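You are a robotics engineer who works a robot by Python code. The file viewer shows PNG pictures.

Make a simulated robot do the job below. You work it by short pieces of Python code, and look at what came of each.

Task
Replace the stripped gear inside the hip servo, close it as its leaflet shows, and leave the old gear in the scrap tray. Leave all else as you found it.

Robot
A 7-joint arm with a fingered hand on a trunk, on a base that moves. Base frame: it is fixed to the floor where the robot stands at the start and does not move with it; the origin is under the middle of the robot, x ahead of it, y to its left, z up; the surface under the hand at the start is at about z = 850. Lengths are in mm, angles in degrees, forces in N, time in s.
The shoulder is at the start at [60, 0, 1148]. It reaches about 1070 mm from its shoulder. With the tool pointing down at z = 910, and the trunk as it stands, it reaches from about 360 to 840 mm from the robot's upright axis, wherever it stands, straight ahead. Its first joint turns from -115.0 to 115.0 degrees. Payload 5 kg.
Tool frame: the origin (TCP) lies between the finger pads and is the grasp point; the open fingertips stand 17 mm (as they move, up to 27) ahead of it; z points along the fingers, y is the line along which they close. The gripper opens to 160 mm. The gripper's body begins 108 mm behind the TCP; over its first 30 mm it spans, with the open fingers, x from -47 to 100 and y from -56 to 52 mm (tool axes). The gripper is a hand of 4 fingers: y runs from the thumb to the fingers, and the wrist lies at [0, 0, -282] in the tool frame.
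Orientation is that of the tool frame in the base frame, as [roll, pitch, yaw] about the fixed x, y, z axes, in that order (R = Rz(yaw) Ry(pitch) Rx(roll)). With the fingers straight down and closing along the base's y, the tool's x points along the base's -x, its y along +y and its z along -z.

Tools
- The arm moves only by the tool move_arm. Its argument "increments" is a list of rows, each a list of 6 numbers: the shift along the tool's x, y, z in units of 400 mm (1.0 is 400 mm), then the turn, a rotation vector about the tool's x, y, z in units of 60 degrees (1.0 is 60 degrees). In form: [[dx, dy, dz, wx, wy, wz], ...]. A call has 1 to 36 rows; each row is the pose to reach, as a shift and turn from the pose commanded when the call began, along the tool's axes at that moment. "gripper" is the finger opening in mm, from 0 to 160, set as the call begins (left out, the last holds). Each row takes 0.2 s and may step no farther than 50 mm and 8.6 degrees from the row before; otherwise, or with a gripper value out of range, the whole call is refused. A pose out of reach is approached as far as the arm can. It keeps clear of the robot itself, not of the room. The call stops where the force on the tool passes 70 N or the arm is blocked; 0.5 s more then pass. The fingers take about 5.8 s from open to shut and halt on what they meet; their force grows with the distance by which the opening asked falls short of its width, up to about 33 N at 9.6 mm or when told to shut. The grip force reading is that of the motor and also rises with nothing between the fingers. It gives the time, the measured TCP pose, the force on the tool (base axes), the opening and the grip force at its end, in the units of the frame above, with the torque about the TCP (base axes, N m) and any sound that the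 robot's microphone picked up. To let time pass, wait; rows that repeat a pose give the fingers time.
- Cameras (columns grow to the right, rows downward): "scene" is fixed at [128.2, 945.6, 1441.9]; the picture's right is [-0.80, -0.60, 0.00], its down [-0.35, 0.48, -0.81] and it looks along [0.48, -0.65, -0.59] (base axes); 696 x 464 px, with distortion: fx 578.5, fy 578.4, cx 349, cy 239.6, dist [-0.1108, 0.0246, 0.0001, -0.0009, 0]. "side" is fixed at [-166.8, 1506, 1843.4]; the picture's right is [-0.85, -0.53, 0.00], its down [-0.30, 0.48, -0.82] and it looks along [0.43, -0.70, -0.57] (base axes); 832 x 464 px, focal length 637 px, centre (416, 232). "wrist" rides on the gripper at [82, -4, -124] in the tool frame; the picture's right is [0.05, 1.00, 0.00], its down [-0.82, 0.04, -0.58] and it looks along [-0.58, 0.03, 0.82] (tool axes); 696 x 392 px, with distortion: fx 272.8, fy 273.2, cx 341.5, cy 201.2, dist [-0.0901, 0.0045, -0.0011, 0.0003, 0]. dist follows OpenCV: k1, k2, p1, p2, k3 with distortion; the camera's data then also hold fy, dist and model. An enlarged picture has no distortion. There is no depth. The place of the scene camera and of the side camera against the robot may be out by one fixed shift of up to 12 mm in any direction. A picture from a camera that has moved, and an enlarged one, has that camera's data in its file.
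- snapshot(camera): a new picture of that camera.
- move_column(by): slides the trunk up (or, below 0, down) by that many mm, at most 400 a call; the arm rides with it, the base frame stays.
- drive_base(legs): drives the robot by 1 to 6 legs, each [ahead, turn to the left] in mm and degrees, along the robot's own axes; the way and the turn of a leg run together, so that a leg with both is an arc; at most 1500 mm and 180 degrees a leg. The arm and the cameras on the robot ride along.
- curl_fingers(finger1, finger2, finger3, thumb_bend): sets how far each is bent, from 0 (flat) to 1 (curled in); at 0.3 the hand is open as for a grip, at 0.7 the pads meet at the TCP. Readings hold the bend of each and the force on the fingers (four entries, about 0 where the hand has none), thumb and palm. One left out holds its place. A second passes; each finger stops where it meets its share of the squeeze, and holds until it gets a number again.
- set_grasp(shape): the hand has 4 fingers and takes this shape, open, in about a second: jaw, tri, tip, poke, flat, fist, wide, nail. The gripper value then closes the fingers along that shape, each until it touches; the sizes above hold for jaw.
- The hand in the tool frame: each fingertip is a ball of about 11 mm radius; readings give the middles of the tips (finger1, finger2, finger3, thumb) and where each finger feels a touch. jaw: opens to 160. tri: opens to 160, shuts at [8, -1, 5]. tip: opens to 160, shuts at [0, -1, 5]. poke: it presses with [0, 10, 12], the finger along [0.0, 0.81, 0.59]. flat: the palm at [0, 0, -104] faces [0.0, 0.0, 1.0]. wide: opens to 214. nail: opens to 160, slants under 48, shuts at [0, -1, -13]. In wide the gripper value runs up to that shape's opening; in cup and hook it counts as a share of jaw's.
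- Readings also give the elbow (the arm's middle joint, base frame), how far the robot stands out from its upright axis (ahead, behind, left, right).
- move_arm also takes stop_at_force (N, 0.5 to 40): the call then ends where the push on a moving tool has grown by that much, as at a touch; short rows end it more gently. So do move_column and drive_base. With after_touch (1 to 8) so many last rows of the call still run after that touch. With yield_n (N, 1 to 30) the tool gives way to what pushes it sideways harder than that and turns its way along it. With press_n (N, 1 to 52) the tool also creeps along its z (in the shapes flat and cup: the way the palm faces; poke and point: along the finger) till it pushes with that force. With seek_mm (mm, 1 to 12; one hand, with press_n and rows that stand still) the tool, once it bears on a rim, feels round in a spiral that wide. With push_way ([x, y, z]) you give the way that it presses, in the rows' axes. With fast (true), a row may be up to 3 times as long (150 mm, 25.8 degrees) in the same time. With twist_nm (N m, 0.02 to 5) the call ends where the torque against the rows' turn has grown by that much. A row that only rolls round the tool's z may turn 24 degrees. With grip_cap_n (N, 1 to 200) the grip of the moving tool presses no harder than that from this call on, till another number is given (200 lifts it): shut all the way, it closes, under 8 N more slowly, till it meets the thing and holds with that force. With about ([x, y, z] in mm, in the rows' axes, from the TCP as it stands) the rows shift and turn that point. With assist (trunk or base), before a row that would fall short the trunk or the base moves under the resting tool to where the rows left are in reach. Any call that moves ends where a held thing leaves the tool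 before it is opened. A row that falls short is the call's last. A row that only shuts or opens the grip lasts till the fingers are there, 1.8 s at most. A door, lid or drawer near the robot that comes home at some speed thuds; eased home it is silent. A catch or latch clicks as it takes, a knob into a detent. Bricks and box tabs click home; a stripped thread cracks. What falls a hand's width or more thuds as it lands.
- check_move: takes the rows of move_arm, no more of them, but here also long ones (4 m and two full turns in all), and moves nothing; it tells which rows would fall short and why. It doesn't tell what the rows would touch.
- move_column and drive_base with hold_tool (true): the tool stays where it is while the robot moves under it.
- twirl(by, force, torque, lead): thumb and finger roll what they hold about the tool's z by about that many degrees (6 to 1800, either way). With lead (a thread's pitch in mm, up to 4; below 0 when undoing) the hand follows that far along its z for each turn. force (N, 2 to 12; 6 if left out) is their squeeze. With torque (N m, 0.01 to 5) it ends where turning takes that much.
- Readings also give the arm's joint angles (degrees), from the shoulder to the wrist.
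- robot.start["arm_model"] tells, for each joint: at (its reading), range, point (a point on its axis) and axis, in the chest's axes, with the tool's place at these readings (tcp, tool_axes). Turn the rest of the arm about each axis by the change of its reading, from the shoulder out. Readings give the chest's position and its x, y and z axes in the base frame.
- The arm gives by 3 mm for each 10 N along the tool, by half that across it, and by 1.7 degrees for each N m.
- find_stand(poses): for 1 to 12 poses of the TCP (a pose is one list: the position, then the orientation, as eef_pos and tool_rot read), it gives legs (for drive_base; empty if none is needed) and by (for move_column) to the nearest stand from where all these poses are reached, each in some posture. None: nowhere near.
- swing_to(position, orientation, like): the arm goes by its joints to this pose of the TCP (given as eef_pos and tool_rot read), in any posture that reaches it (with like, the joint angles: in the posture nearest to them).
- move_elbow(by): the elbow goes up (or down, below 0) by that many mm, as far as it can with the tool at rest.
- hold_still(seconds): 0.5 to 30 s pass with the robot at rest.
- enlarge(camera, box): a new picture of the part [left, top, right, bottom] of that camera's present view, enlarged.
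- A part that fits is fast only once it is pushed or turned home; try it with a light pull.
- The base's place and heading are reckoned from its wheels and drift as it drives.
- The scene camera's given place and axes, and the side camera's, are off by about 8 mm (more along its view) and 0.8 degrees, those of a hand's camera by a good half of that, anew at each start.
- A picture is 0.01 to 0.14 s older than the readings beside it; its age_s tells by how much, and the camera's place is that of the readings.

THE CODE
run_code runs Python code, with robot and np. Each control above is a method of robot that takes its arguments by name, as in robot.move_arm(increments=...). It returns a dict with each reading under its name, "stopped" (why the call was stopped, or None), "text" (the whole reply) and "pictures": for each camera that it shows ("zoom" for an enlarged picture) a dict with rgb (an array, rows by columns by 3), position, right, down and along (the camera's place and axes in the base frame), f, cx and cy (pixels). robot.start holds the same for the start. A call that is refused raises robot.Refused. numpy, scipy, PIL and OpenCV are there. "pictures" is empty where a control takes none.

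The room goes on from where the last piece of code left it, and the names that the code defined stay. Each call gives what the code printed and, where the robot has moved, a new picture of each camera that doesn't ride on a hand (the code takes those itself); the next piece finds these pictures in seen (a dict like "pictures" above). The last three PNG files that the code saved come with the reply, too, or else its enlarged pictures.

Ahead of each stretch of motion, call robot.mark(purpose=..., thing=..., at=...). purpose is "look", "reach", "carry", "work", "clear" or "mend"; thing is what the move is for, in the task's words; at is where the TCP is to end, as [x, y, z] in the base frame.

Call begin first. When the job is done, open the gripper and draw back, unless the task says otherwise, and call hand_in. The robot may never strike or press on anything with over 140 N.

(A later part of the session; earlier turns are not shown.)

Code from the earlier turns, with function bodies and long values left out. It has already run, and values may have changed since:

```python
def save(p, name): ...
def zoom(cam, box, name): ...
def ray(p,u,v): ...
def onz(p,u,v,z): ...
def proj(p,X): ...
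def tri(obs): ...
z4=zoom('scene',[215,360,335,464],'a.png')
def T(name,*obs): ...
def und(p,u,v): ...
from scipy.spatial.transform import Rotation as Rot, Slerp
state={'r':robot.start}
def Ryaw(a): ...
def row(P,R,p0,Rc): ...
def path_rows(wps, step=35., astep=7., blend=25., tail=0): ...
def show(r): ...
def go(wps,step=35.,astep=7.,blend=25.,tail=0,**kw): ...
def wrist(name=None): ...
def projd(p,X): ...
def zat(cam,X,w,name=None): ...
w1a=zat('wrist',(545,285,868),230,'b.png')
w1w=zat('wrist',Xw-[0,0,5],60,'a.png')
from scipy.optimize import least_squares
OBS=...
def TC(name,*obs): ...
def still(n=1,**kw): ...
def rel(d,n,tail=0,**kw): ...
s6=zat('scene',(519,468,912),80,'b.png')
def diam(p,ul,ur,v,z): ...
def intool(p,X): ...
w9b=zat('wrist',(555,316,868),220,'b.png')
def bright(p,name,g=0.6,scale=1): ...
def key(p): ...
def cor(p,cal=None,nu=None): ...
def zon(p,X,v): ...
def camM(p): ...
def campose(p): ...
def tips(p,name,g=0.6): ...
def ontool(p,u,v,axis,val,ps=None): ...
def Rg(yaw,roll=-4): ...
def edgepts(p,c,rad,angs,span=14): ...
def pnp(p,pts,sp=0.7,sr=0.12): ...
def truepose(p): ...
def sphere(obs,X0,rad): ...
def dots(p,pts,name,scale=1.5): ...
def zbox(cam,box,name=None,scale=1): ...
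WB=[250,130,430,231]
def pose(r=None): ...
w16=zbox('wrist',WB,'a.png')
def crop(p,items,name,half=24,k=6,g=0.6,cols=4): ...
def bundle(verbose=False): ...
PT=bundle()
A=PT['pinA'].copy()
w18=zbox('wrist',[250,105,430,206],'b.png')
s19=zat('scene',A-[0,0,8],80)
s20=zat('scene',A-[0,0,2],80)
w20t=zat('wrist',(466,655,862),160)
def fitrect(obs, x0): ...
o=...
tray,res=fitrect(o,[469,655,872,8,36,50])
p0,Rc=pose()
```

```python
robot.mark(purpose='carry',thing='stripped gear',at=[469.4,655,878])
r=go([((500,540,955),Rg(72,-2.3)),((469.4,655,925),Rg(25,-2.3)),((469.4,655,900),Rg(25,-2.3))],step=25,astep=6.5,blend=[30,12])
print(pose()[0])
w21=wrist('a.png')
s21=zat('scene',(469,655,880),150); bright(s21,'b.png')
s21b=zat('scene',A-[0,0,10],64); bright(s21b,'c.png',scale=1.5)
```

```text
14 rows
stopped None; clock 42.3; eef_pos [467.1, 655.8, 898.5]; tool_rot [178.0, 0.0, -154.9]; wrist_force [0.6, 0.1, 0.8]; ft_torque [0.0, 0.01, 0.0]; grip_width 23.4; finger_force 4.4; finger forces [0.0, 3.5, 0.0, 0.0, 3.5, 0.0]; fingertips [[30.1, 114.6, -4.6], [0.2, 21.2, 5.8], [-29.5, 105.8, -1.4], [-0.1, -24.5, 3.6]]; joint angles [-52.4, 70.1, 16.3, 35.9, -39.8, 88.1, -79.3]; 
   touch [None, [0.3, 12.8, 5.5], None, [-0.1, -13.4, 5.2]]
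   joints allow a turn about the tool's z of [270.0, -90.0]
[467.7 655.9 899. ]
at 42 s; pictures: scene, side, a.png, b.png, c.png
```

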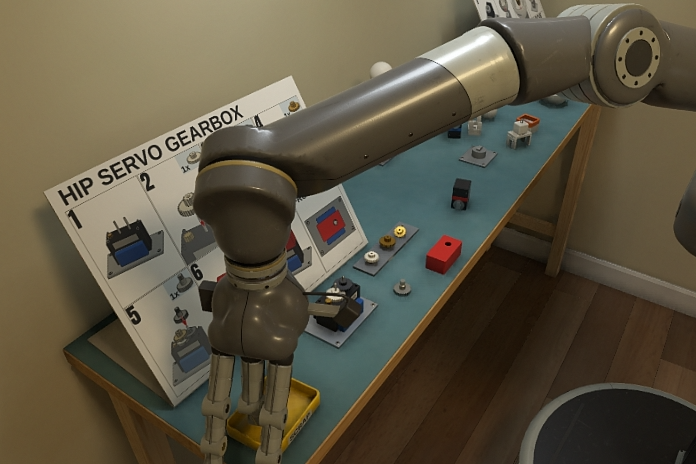

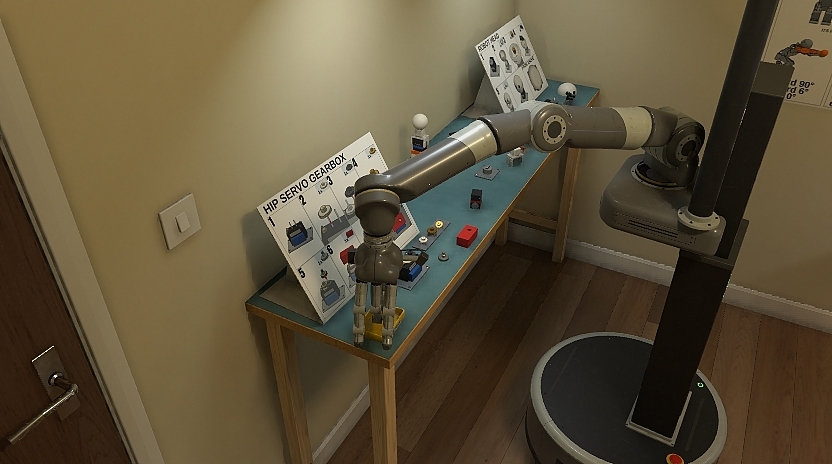

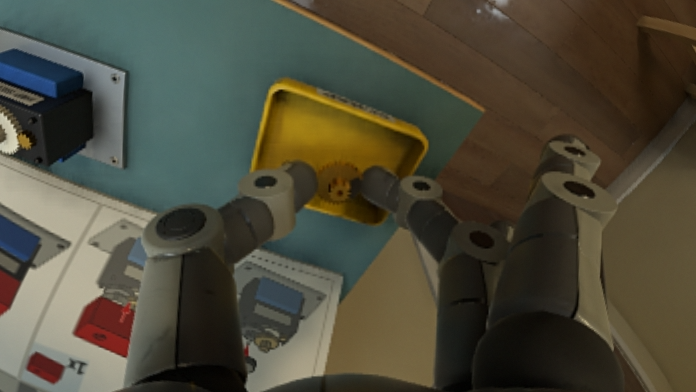

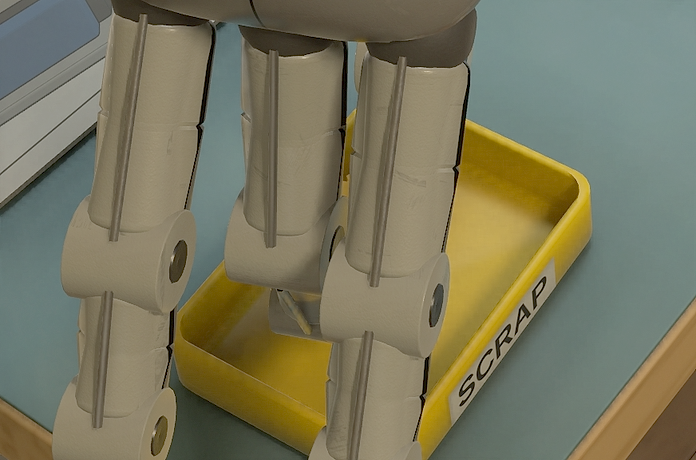

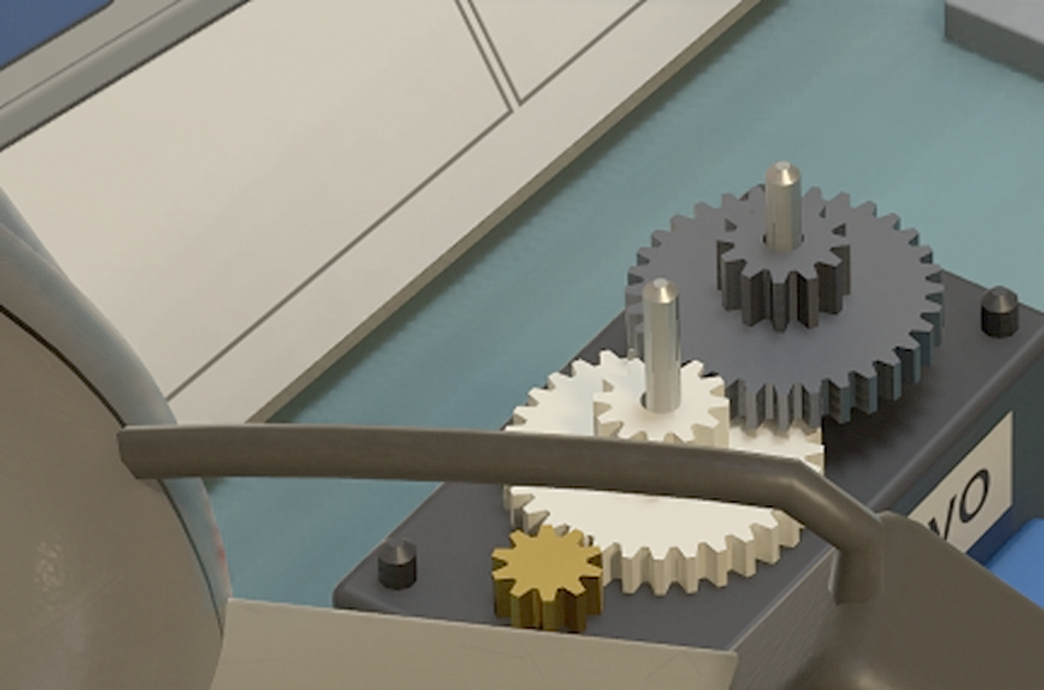

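```python
r=rel([1.5,-1.5,-22],5,stop_at_force=3)
print(pose()[0])
robot.mark(purpose='clear',thing='stripped gear',at=[469,655,950])
r=still(1,gripper=31)
w22=wrist('a.png')
d22=zat('side',(469,655,880),139); bright(d22,'b.png')
sp=zat('scene',PT['brass']-[0,0,8],50); bright(sp,'c.png')
print({z:proj(cor(sp),(PT['brass'][0],PT['brass'][1],z)) for z in (855,860,863,865,867,870,875)})
```

```text
stopped None; clock 43.7; eef_pos [469.9, 653.6, 877.3]; tool_rot [178.0, 0.0, -154.9]; wrist_force [0.0, 0.3, -0.7]; ft_torque [-0.02, 0.05, 0.01]; grip_width 23.4; finger_force 3.8; finger forces [0.0, 4.0, 0.0, 0.0, 4.0, 0.1]; fingertips [[30.0, 112.8, -5.0], [0.2, 21.2, 5.8], [-30.8, 104.5, 0.1], [-0.1, -24.5, 3.6]]; joint angles [-52.0, 71.4, 16.4, 36.6, -39.3, 85.6, -78.4]; 
   touch [None, [-0.7, 11.5, 6.0], None, [0.6, -12.7, 4.6]]
   joints allow a turn about the tool's z of [270.0, -100.0]
[470.7 654.  877.7]
stopped None; clock 45.0; eef_pos [469.6, 653.8, 877.3]; tool_rot [178.0, 0.0, -154.9]; wrist_force [-0.6, -0.6, -0.5]; ft_torque [-0.01, 0.04, -0.02]; grip_width 31.1; finger_force 0.0; finger forces [0.0, 0.0, 0.0, 0.0, 0.0, 0.0]; fingertips [[29.9, 119.3, -9.1], [0.2, 25.9, 6.1], [-30.4, 122.2, -12.0], [0.4, -27.9, 4.0]]; joint angles [-52.0, 71.4, 16.4, 36.7, -39.3, 85.6, -78.3]; 
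   mean force [-0.03, 0.04, -0.2]
   joints allow a turn about the tool's z of [270.0, -100.0]
{855: array([476.3, 309.8]), 860: array([477.7, 276.6]), 863: array([478.5, 256.6]), 865: array([479.1, 243.3]), 867: array([479.6, 229.9]), 870: array([480.4, 209.7]), 875: array([481.8, 175.9])}
at 45 s; pictures: scene, side, a.png, b.png, c.png
```

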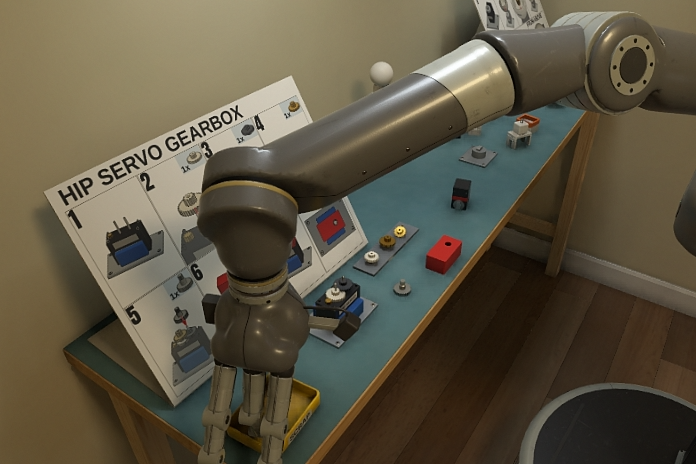

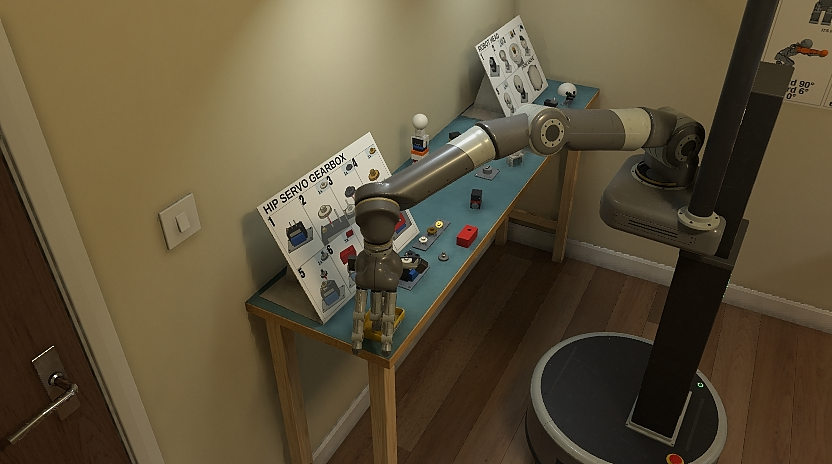

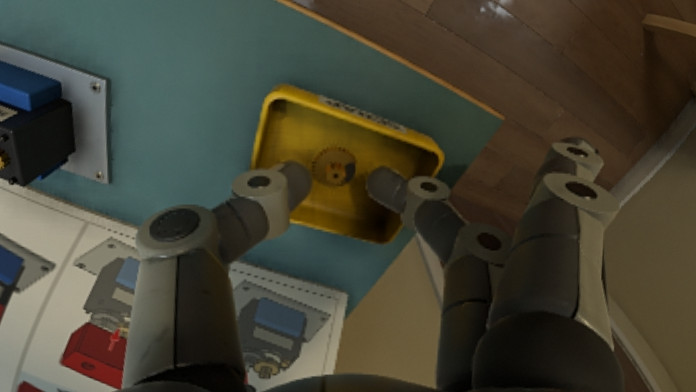

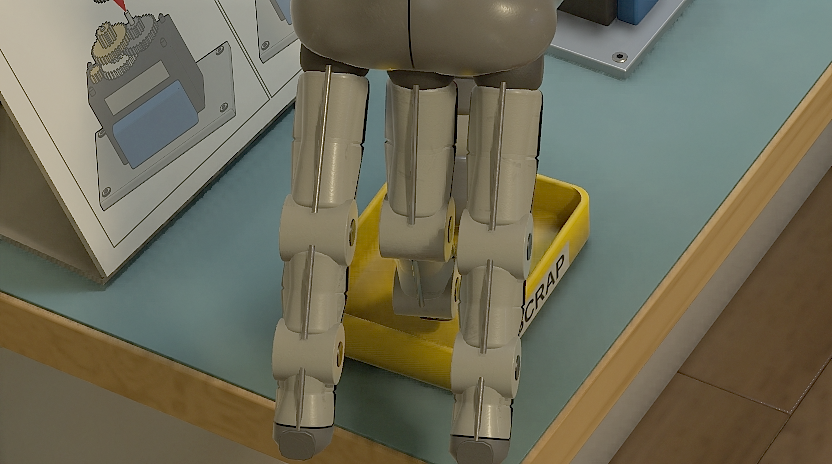

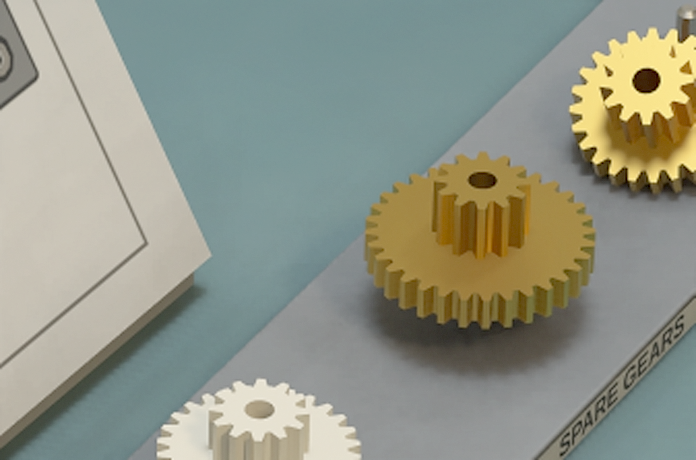

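```python
G=PT['brass'].copy()
Rs=Rg(57,-3.3); tgtS=np.array([G[0],G[1],867.6])-Rs@[-0.3,0,5.4]
p0,Rc=pose()
robot.mark(purpose='reach',thing='spare brass gear',at=[float(x) for x in tgtS])
r=go([(p0+[0,0,85],Rc),((495,470,968),Rg(42,-3)),(tgtS+[0,0,62],Rs),(tgtS+[0,0,18],Rs)],step=36,blend=[40,60,25])
print(pose()[0],tgtS)
w23=zbox('wrist',[220,75,460,210],'a.png')
s23=zat('scene',G,116); bright(s23,'b.png')
w23f=wrist('c.png')
```

```text
16 rows
stopped None; clock 48.7; eef_pos [553.2, 289.3, 891.3]; tool_rot [176.5, 0.1, -122.8]; wrist_force [-0.9, -0.7, 0.2]; ft_torque [-0.01, -0.05, 0.03]; grip_width 31.9; finger_force 0.0; finger forces [0.0, 0.0, 0.0, 0.1, 0.0, 0.1]; fingertips [[29.5, 123.3, -13.7], [0.2, 25.9, 6.1], [-29.9, 124.5, -15.2], [0.4, -27.9, 4.0]]; joint angles [-10.2, 41.7, 25.1, 96.3, -32.6, 55.6, -119.9]; 
   joints allow a turn about the tool's z of [360.0, -60.0]
[552.9 289.6 891.2] [554.8 290.8 873. ]
at 49 s; pictures: scene, side, a.png, b.png, c.png
```

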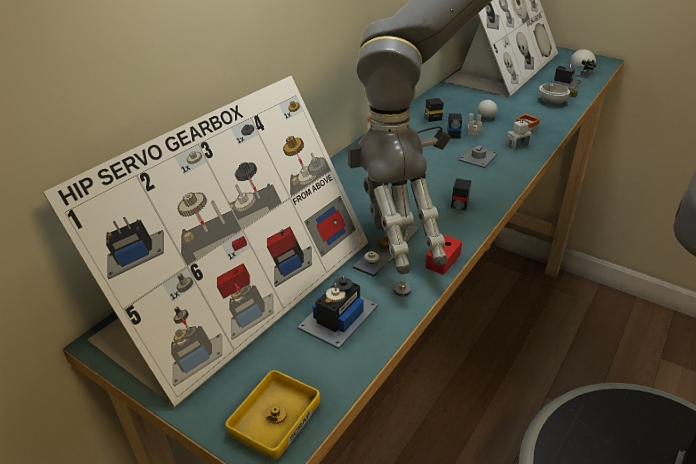

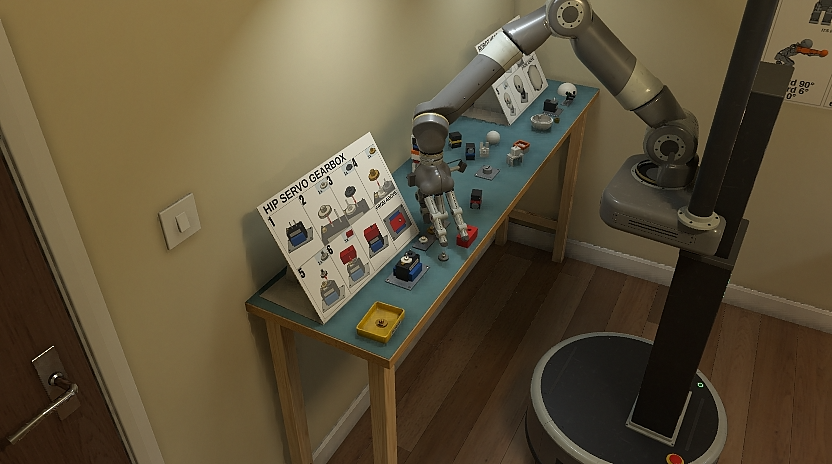

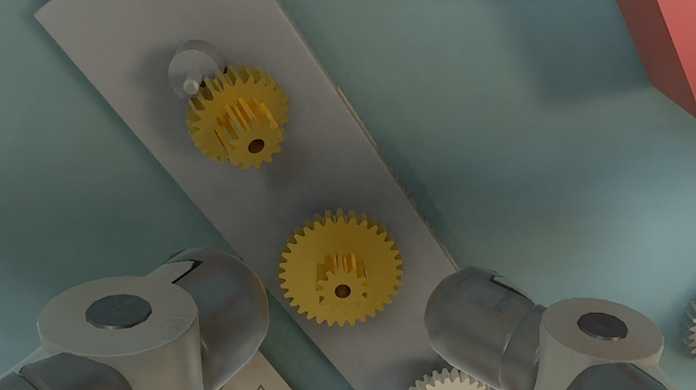

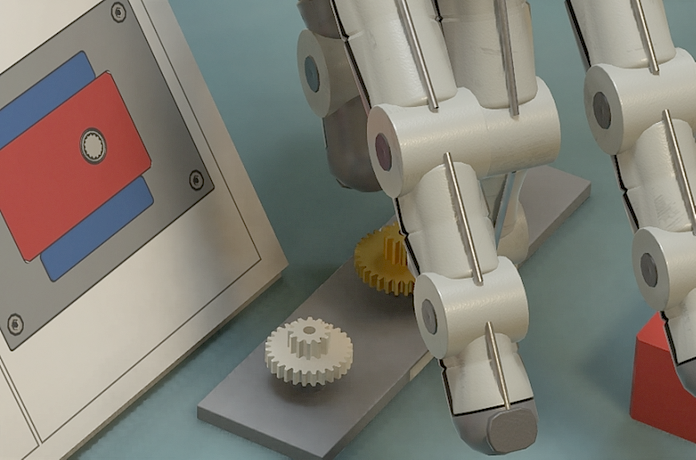

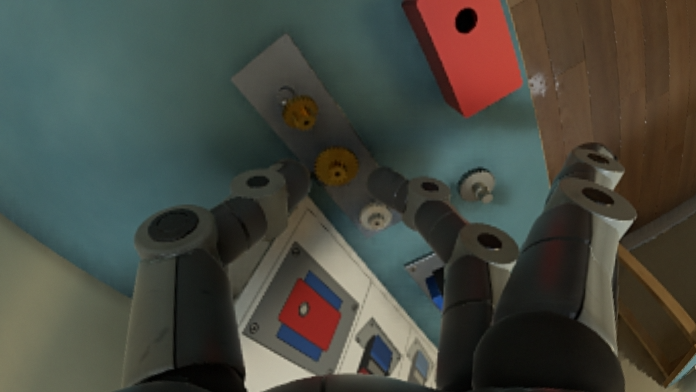

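```python
w23b=zbox('wrist',[320,150,520,262],'a.png')
s23b=zat('scene',(475.5,363.5,863),50); bright(s23b,'b.png')
crop(w23,[(343,291),(256,146),(190.5,87.5),(33,14)],'c.png',k=5)
```

```text
at 49 s; pictures: a.png, b.png, c.png
```

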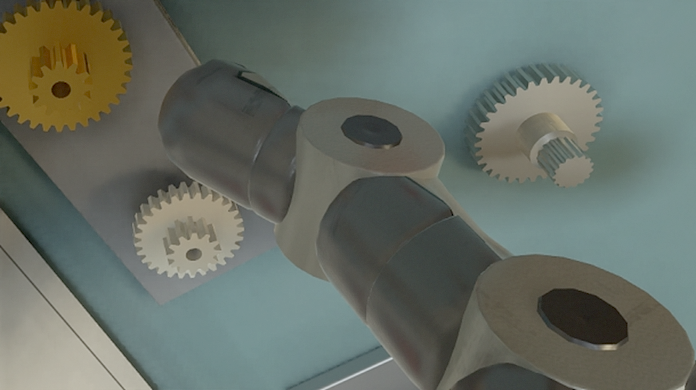

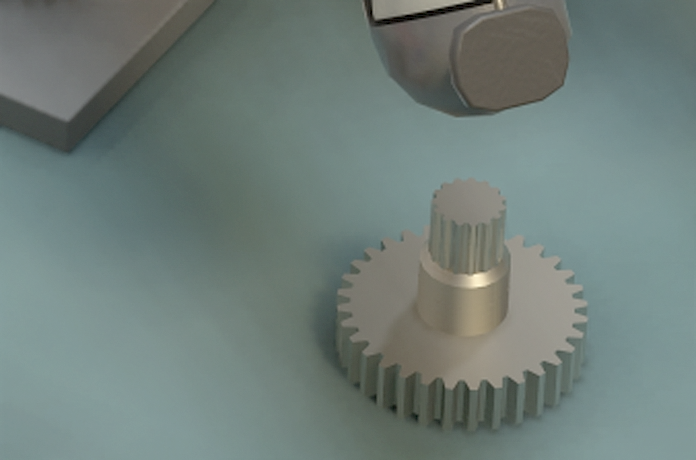

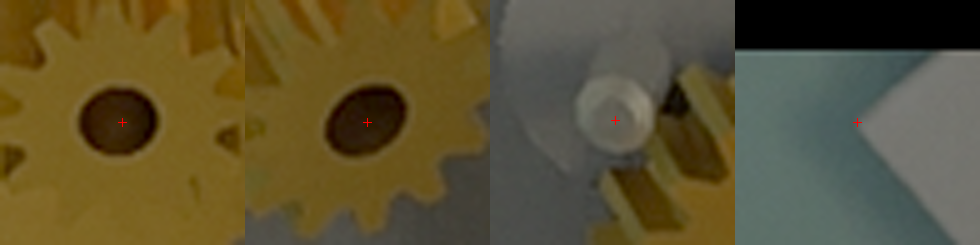

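```python
OBS['brass']+=[(w23,342.3,290.8),(w23b,61,90),(sp,482,180)]
OBS['small']+=[(w23,255.8,145.8),(sp,646.5,80.5)]
OBS['peg']+=[(w23,190,87.5)]
OBS['c1']+=[(w23,33.5,14)]
OBS['white']+=[(w23b,194,254.5),(sp,260,409)]
OBS['c3']+=[(w23b,160.5,305)]
OBS['out']=[(w23b,573.5,172),(s23b,469,202),(w16,348,214)]
OBS['c2']+=[(s23b,68,123)]
PT=bundle()
A=PT['pinA'].copy();B=PT['pinB'].copy();G=PT['brass'].copy()
P,R=truepose(w23);print(P,pose()[0],Rot.from_matrix(R).as_euler('xyz',degrees=True))
print('wheel top',zon(sp,G,235))
P8,R8=truepose(w18); pnp(w18,[('d3',454,68),('d4',272,61),('pinA',356,344),('pinB',364,229)]);P8,R8=truepose(w18);print('old gear wheel-top centre in tool',R8.T@(np.array([A[0],A[1],zon(s6,A,272)])-P8))
```

```text
wrist [0.69, 1.47, 0.64, -0.25, 0.12, -0.16] [0.45, 0.79, 0.73, 0.08, 0.11, 0.1]
scene [1.73, -6.55, 5.47, -0.35, -1.02, -0.23] [1.89, 1.82, 2.45, 0.11, 0.13, 0.12]
side [-5.33, -5.65, 4.78, -0.29, -0.29, -0.07] [3.77, 3.44, 4.9, 0.12, 0.13, 0.15]
S1 [550.78, 425.48, 855.78] [0.4 0.8 0.7] 1.3
S2 [490.74, 421.47, 855.79] [0.4 0.7 0.7] 1.0
S3 [484.46, 513.53, 855.8] [0.5 0.8 0.7] 0.8
S4 [544.36, 517.67, 855.8] [0.5 0.9 0.7] 0.4
shaft [518.49, 456.68, 932.83] [0.4 0.8 0.7] 1.4
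white [551.18, 341.39, 872.82] [0.4 0.7 0.7] 0.7
brass [554.64, 291.4, 874.53] [0.4 0.6 0.7] 1.0
small [553.81, 256.9, 869.54] [0.4 0.6 0.8] 1.0
peg [558.04, 241.48, 869.48] [0.5 0.6 0.8] 1.3
c1 [579.06, 218.06, 854.76] [0.5 0.6 0.8] 1.6
c2 [529.68, 364.83, 854.64] [0.4 0.7 0.7] 1.8
c3 [569.04, 367.76, 854.67] [0.4 0.7 0.7] 0.9
pinA [517.33, 474.81, 919.8] [0.4 0.8 0.7] 1.5
d1 [528.41, 497.43, 900.45] [0.5 0.8 0.7] 2.3
d2 [503.33, 495.8, 900.44] [0.4 0.8 0.7] 1.9
d3 [506.93, 440.77, 900.48] [0.4 0.7 0.7] 2.1
tbl [484.79, 415.79, 850.02] [0.4 0.7 0.7] 0.3
pinB [518.48, 456.5, 919.92] [0.4 0.8 0.7] 0.6
d4 [531.81, 442.53, 900.47] [0.4 0.8 0.7] 2.0
out [475.89, 365.2, 871.02] [0.4 0.6 0.7] 0.2
cost 183.8185783462905 194
[553.4 290.2 891.1] [552.9 289.6 891.2] [ 176.3    0.3 -122.7]
wheel top 866.3
pnp [-1.03, 0.42, 1.07, 0.0, 0.04, -0.03] [ 0.5 -0.6  0.5  0.5 -0.3  0.9 -0.5 -0.6]
old gear wheel-top centre in tool [-0.8  0.6  4.5]
at 49 s; pictures: none, as the robot has not moved
```

```python
tgtS=np.array([G[0],G[1],867.8])-Rs@[-0.3,0,5.4]
d=tgtS-P;print(d)
p0,Rc=pose()
rows=[row(p0+[d[0],d[1],z],Rc,p0,Rc) for z in (-4,-9,-13,-15.5,d[2]+1,d[2])]
def run(rows,**kw):
    r=robot.move_arm(increments=[[float(x) for x in q] for q in rows],**kw);state['r']=r;show(r);return r
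r=run(rows,stop_at_force=2.5)
print(pose()[0])
w24=zbox('wrist',[220,95,460,230],'a.png')
w24b=zbox('wrist',WB,'b.png')
s24=zat('scene',G,150); bright(s24,'c.png')
```

```text
[  1.3   0.8 -17.9]
stopped None; clock 50.3; eef_pos [555.7, 289.6, 872.1]; tool_rot [176.3, 0.3, -122.9]; wrist_force [0.6, 0.0, 0.1]; ft_torque [-0.02, -0.02, -0.03]; grip_width 31.9; finger_force 0.0; finger forces [0.0, 0.0, 0.0, 0.1, 0.1, 0.0]; fingertips [[29.5, 123.3, -13.7], [0.2, 25.9, 6.1], [-29.9, 124.5, -15.2], [0.4, -27.9, 4.0]]; joint angles [-10.7, 43.8, 24.5, 95.7, -33.0, 53.9, -118.9]; 
   joints allow a turn about the tool's z of [360.0, -70.0]
[556.6 290.5 872.2]
at 50 s; pictures: scene, side, a.png, b.png, c.png
```

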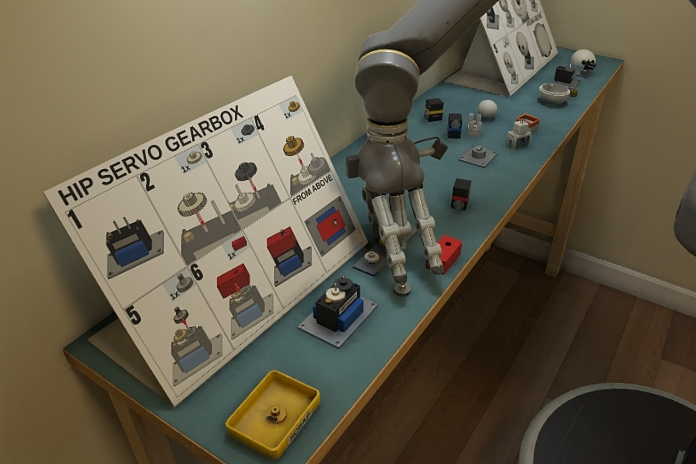

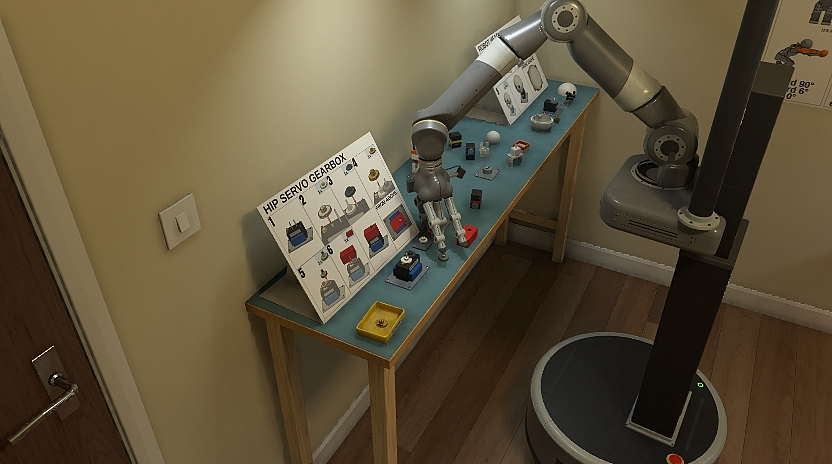

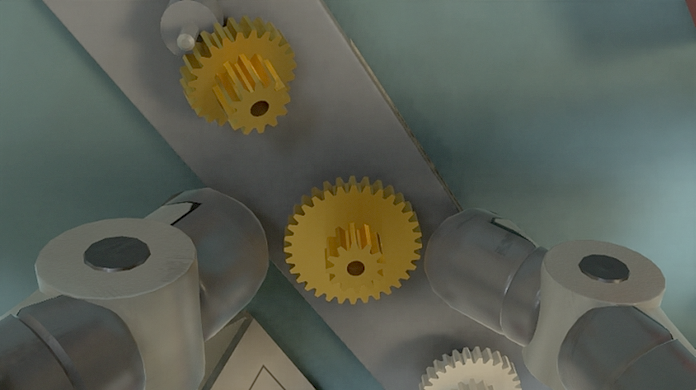

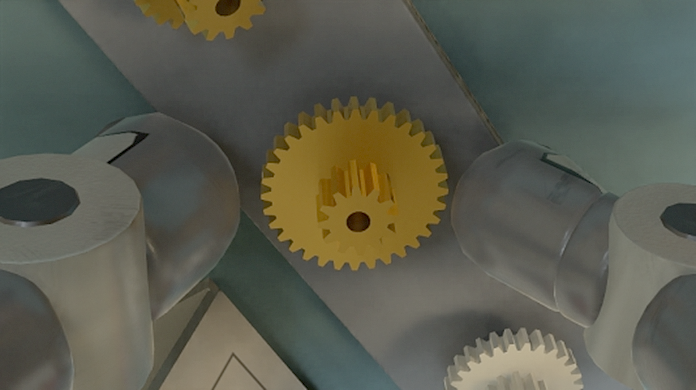

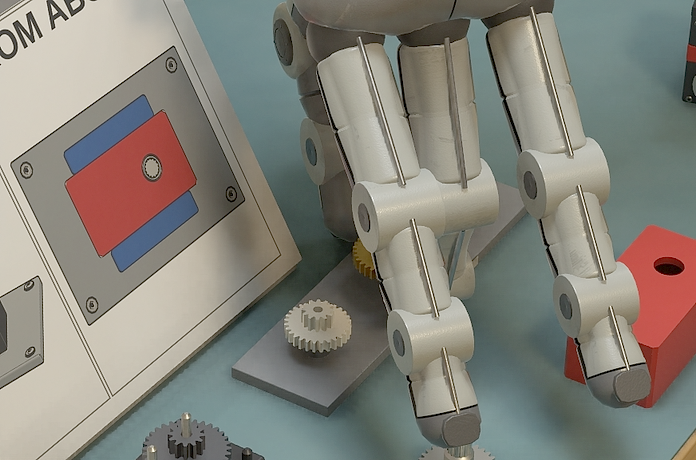

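```python
pnp(w24,[('brass',355.7,268.3),('small',259.5,108.3),('peg',185,43)])
P,R=truepose(w24);print(P,'wheel-top centre in tool',R.T@(np.array([G[0],G[1],866.3])-P), tgtS-P)
```

```text
pnp [-1.23, 0.42, 0.63, 0.01, 0.0, -0.02] [ 0.4  0.5  0.1 -0.2 -0.2 -0.2]
[556.3 291.8 873. ] wheel-top centre in tool [1.2 0.8 6.8] [-1.5 -0.8  0.2]
at 50 s; pictures: none, as the robot has not moved
```

```python
r=rel([-1.4,-0.7,-0.2],1,tail=4,gripper=0,grip_cap_n=6)
w25=zbox('wrist',[220,95,460,230],'a.png')
w25b=zbox('wrist',WB,'b.png')
s25=zat('scene',(490,330,870),150); bright(s25,'c.png')
```

```text
stopped None; clock 51.8; eef_pos [556.0, 290.5, 872.9]; tool_rot [176.6, 0.3, -122.7]; wrist_force [2.3, 1.0, 0.8]; ft_torque [0.01, -0.11, 0.12]; grip_width 25.0; finger_force 6.3; finger forces [0.0, 4.8, 0.1, 0.1, 6.3, 0.0]; fingertips [[30.1, 105.3, 0.1], [0.4, 21.1, 6.7], [-29.7, 108.9, -2.0], [-0.3, -25.5, 3.8]]; joint angles [-10.7, 43.6, 24.5, 96.1, -33.0, 53.6, -118.8]; 
   mean force [1.55, 0.95, 1.25]
   touch [None, [0.9, 12.6, 6.5], None, [6.7, -27.8, 18.9]]
   joints allow a turn about the tool's z of [360.0, -70.0]
at 56 s; pictures: scene, side, a.png, b.png, c.png
```

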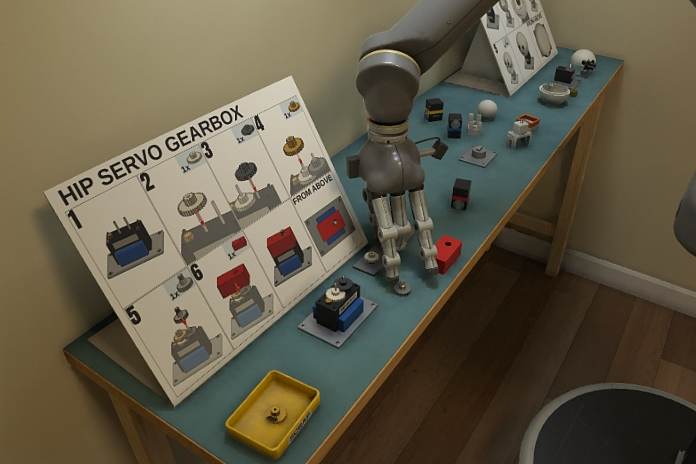

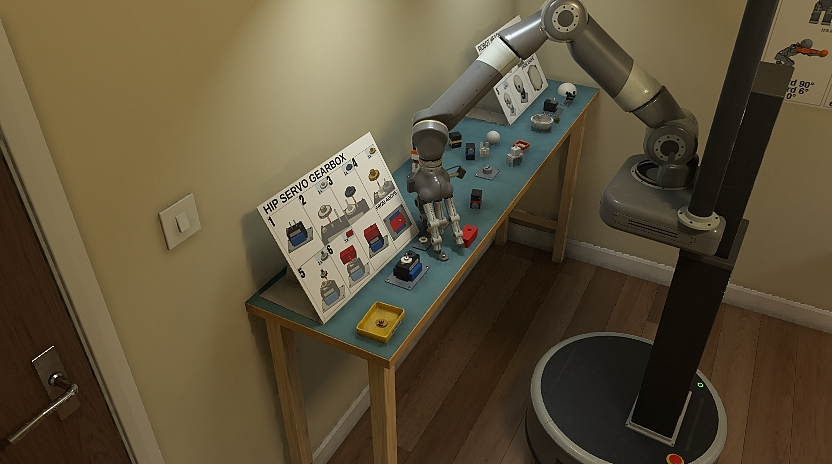

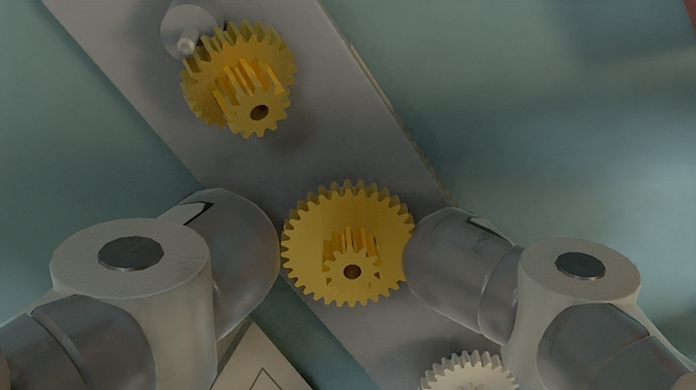

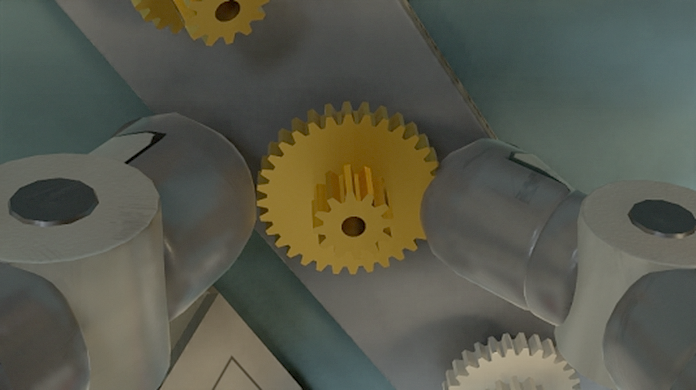

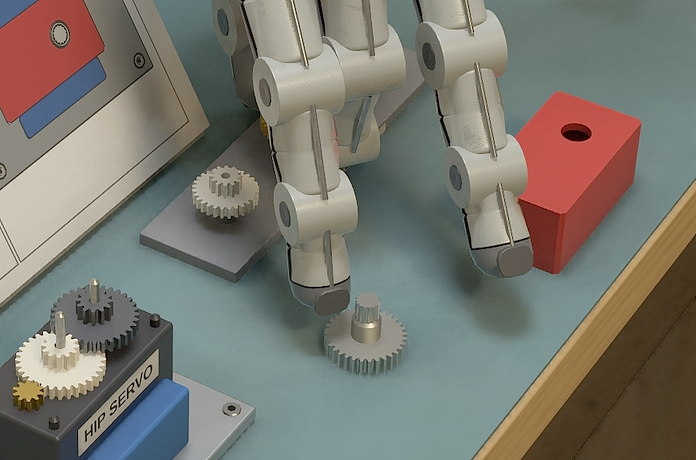

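```python
s25b=zat('scene',(475.5,363.5,863),50); bright(s25b,'a.png')
w25c=zbox('wrist',[420,130,660,265],'b.png')
print(state['r']['bend'])
d25=zat('side',(475.5,363.5,863),60); bright(d25,'c.png')
```

```text
[0.17, 0.65, 0.16, 0.63]
at 60 s; pictures: a.png, b.png, c.png
```

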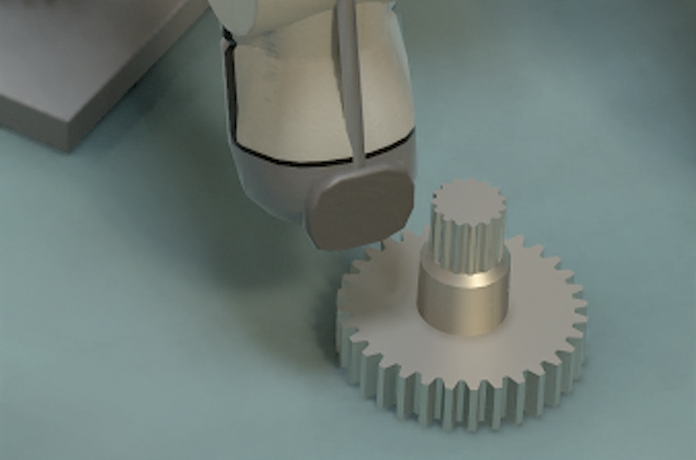

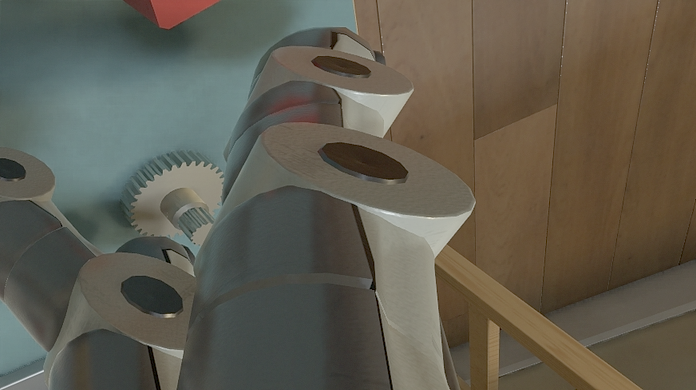

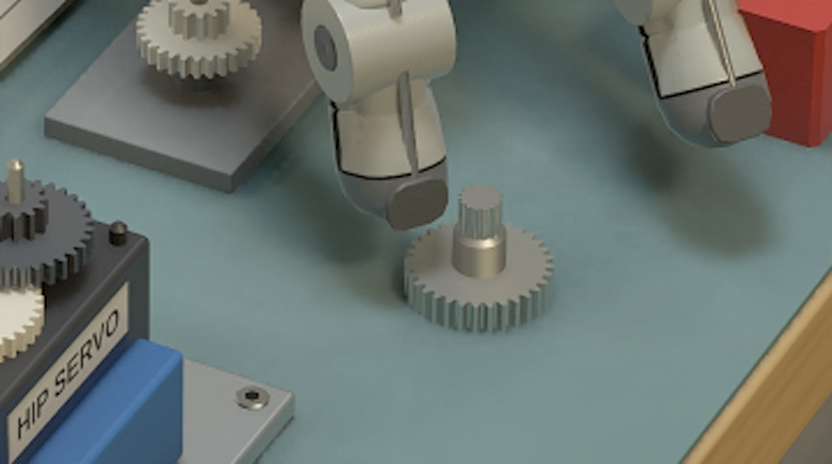

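```python
robot.mark(purpose='mend',thing='spare brass gear',at=[float(x) for x in tgtS])
p0,Rc=pose()
def about(p0,Rc,c,ang,d=(0,0,0)):
    E=Rot.from_euler('z',ang,degrees=True).as_matrix();C=p0+Rc@np.array(c,float)
    return row(C+E@(p0-C)+np.array(d,float),E@Rc,p0,Rc)
rows=[[0]*6]*4+[about(p0,Rc,[0.4,0.6,6],a) for a in (2,4.5,7,8.8)]
r=run(rows,gripper=31)
w26=zbox('wrist',[220,95,460,230],'a.png')
w26b=zbox('wrist',WB,'b.png')
s26=zat('scene',(490,330,870),150); bright(s26,'c.png')
```

```text
stopped None; clock 63.4; eef_pos [555.8, 290.4, 872.6]; tool_rot [176.4, 0.1, -114.2]; wrist_force [0.5, 0.0, 0.6]; ft_torque [0.02, 0.03, -0.03]; grip_width 30.5; finger_force 0.1; finger forces [0.1, 0.3, 0.0, 0.0, 0.0, 0.0]; fingertips [[30.3, 107.2, -0.9], [0.3, 25.0, 5.9], [-29.7, 97.0, 2.7], [-0.5, -27.9, 4.2]]; joint angles [-9.7, 44.4, 26.1, 95.4, -35.1, 55.1, -126.6]; 
   joints allow a turn about the tool's z of [360.0, -60.0]
at 63 s; pictures: scene, side, a.png, b.png, c.png
```

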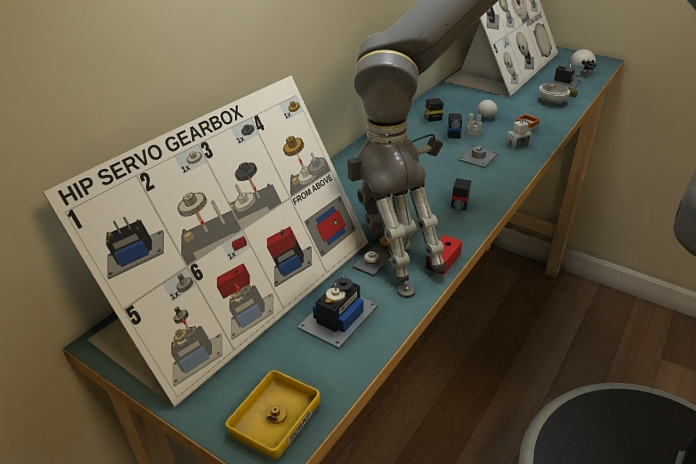

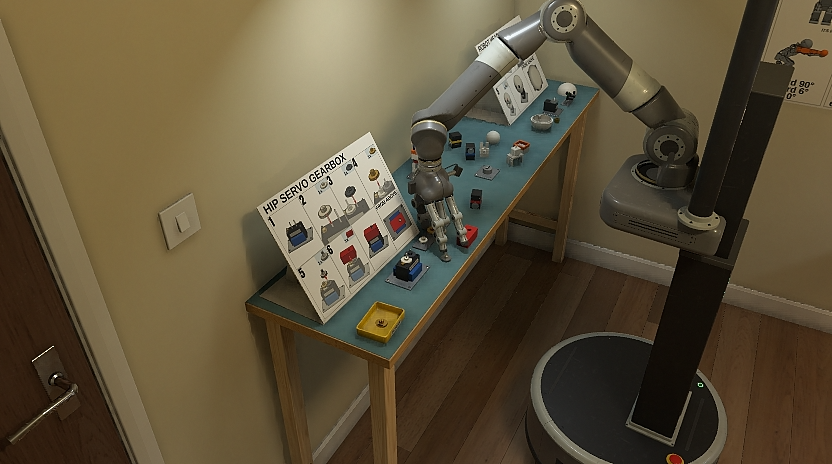

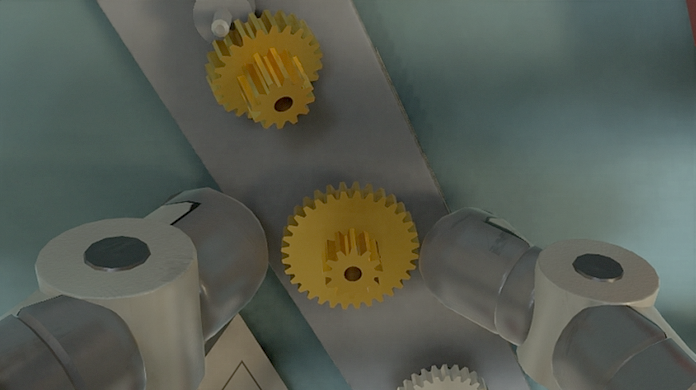

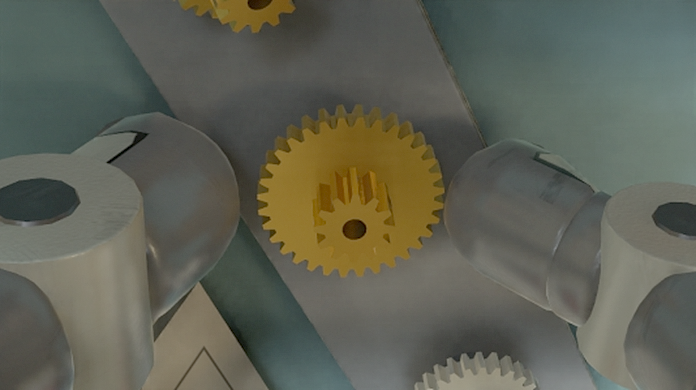

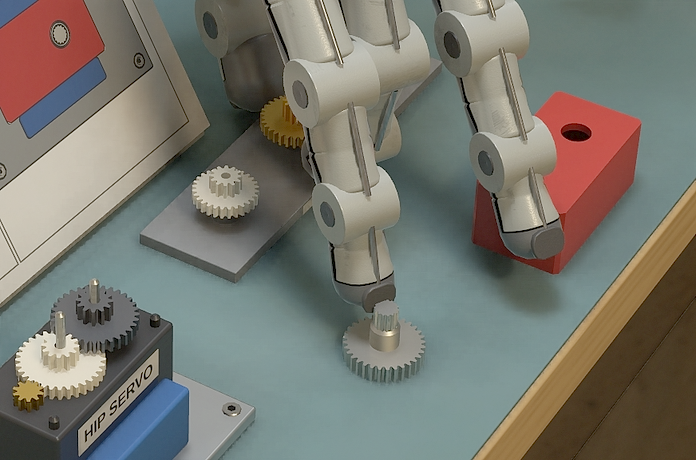

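```python
robot.mark(purpose='reach',thing='spare brass gear',at=[float(x) for x in tgtS])
r=run([[0,0.7/400,0,0,0,0]]*4,gripper=0,grip_cap_n=4.5)
w27=zbox('wrist',[220,95,460,230],'a.png')
w27b=zbox('wrist',WB,'b.png')
s27=zat('scene',(490,330,870),150); bright(s27,'c.png')
```

```text
stopped None; clock 65.1; eef_pos [555.1, 289.2, 872.8]; tool_rot [176.4, 0.1, -114.3]; wrist_force [-0.4, 1.2, 1.1]; ft_torque [0.01, 0.0, 0.0]; grip_width 23.2; finger_force 4.1; finger forces [0.0, 5.5, 0.0, 0.0, 4.6, 0.1]; fingertips [[29.9, 103.8, 0.5], [0.4, 20.9, 5.9], [-30.6, 110.0, -2.8], [0.2, -24.3, 3.8]]; joint angles [-9.7, 44.2, 26.1, 95.6, -35.1, 55.0, -126.4]; 
   mean force [0.08, 0.71, 0.96]
   touch [None, [2.5, 14.2, 7.7], None, [2.8, -19.3, 11.1]]
   joints allow a turn about the tool's z of [360.0, -60.0]
at 65 s; pictures: scene, side, a.png, b.png, c.png
```

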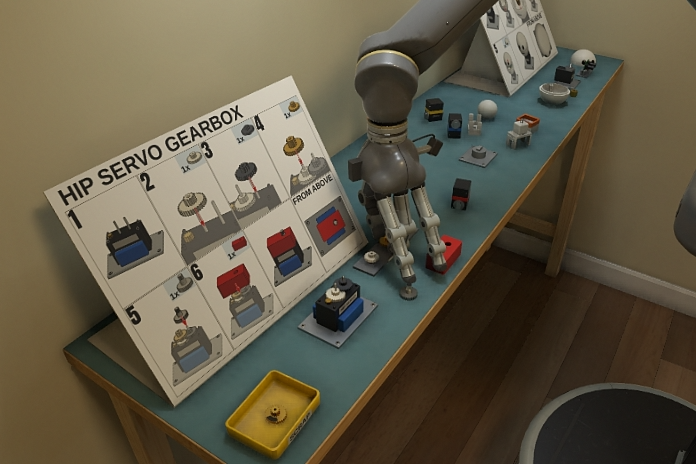

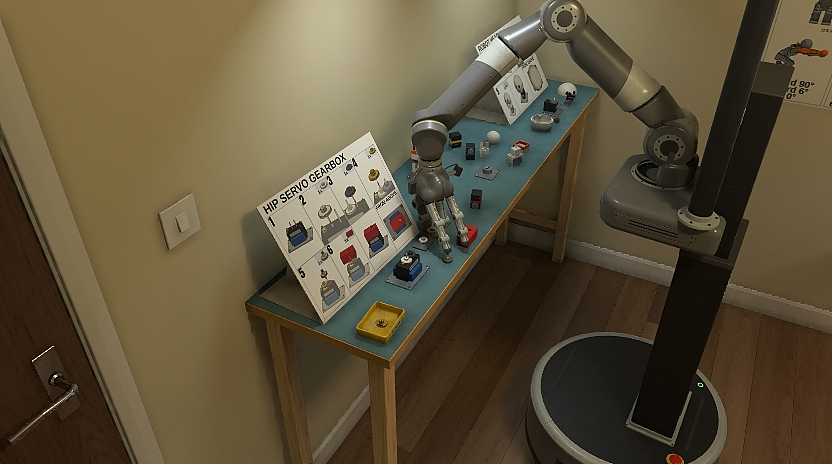

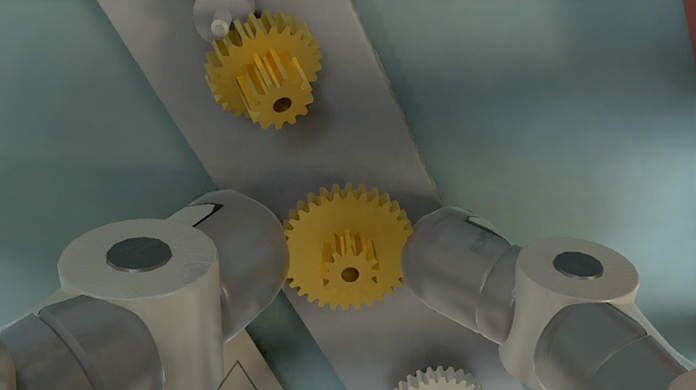

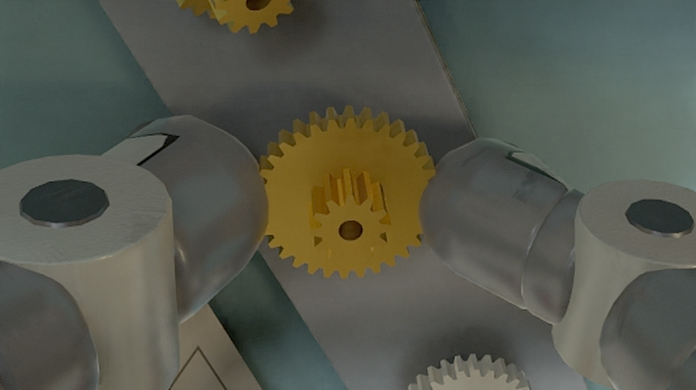

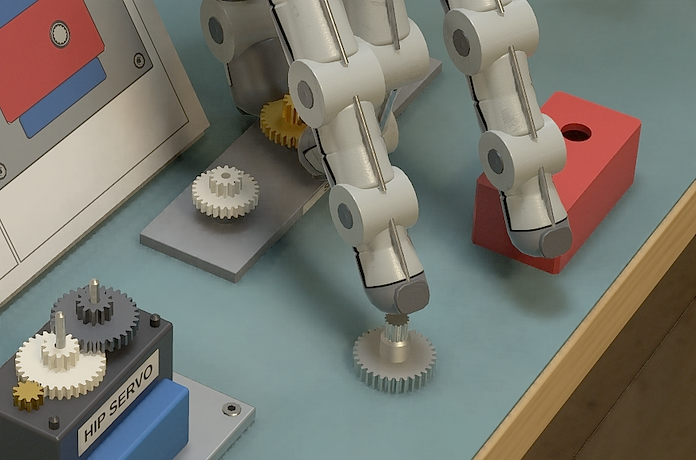

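```python
robot.mark(purpose='carry',thing='spare brass gear',at=[float(A[0]),float(A[1]),917.0])
p0,Rc=pose()
r=run([row(p0+[0,0,z],Rc,p0,Rc) for z in (1.5,3.5,6,9,13,18,23)],stop_at_force=6)
w28b=zbox('wrist',WB,'a.png')
s28=zat('scene',G+[0,0,10],80); bright(s28,'b.png')
```

```text
stopped None; clock 66.9; eef_pos [554.1, 287.8, 895.0]; tool_rot [176.5, 0.2, -114.3]; wrist_force [0.4, -0.4, -0.5]; ft_torque [0.02, 0.01, 0.01]; grip_width 20.5; finger_force 3.1; finger forces [0.1, 2.8, 0.1, 0.1, 2.7, 0.1]; fingertips [[29.6, 108.8, -4.5], [0.0, 21.3, 6.8], [-30.1, 111.1, -4.1], [0.2, -24.3, 3.8]]; joint angles [-9.1, 42.1, 26.9, 95.5, -34.9, 57.5, -127.8]; 
   touch [None, [2.0, 12.4, 7.0], None, [-0.1, -13.3, 4.6]]
   joints allow a turn about the tool's z of [360.0, -50.0]
at 67 s; pictures: scene, side, a.png, b.png
```

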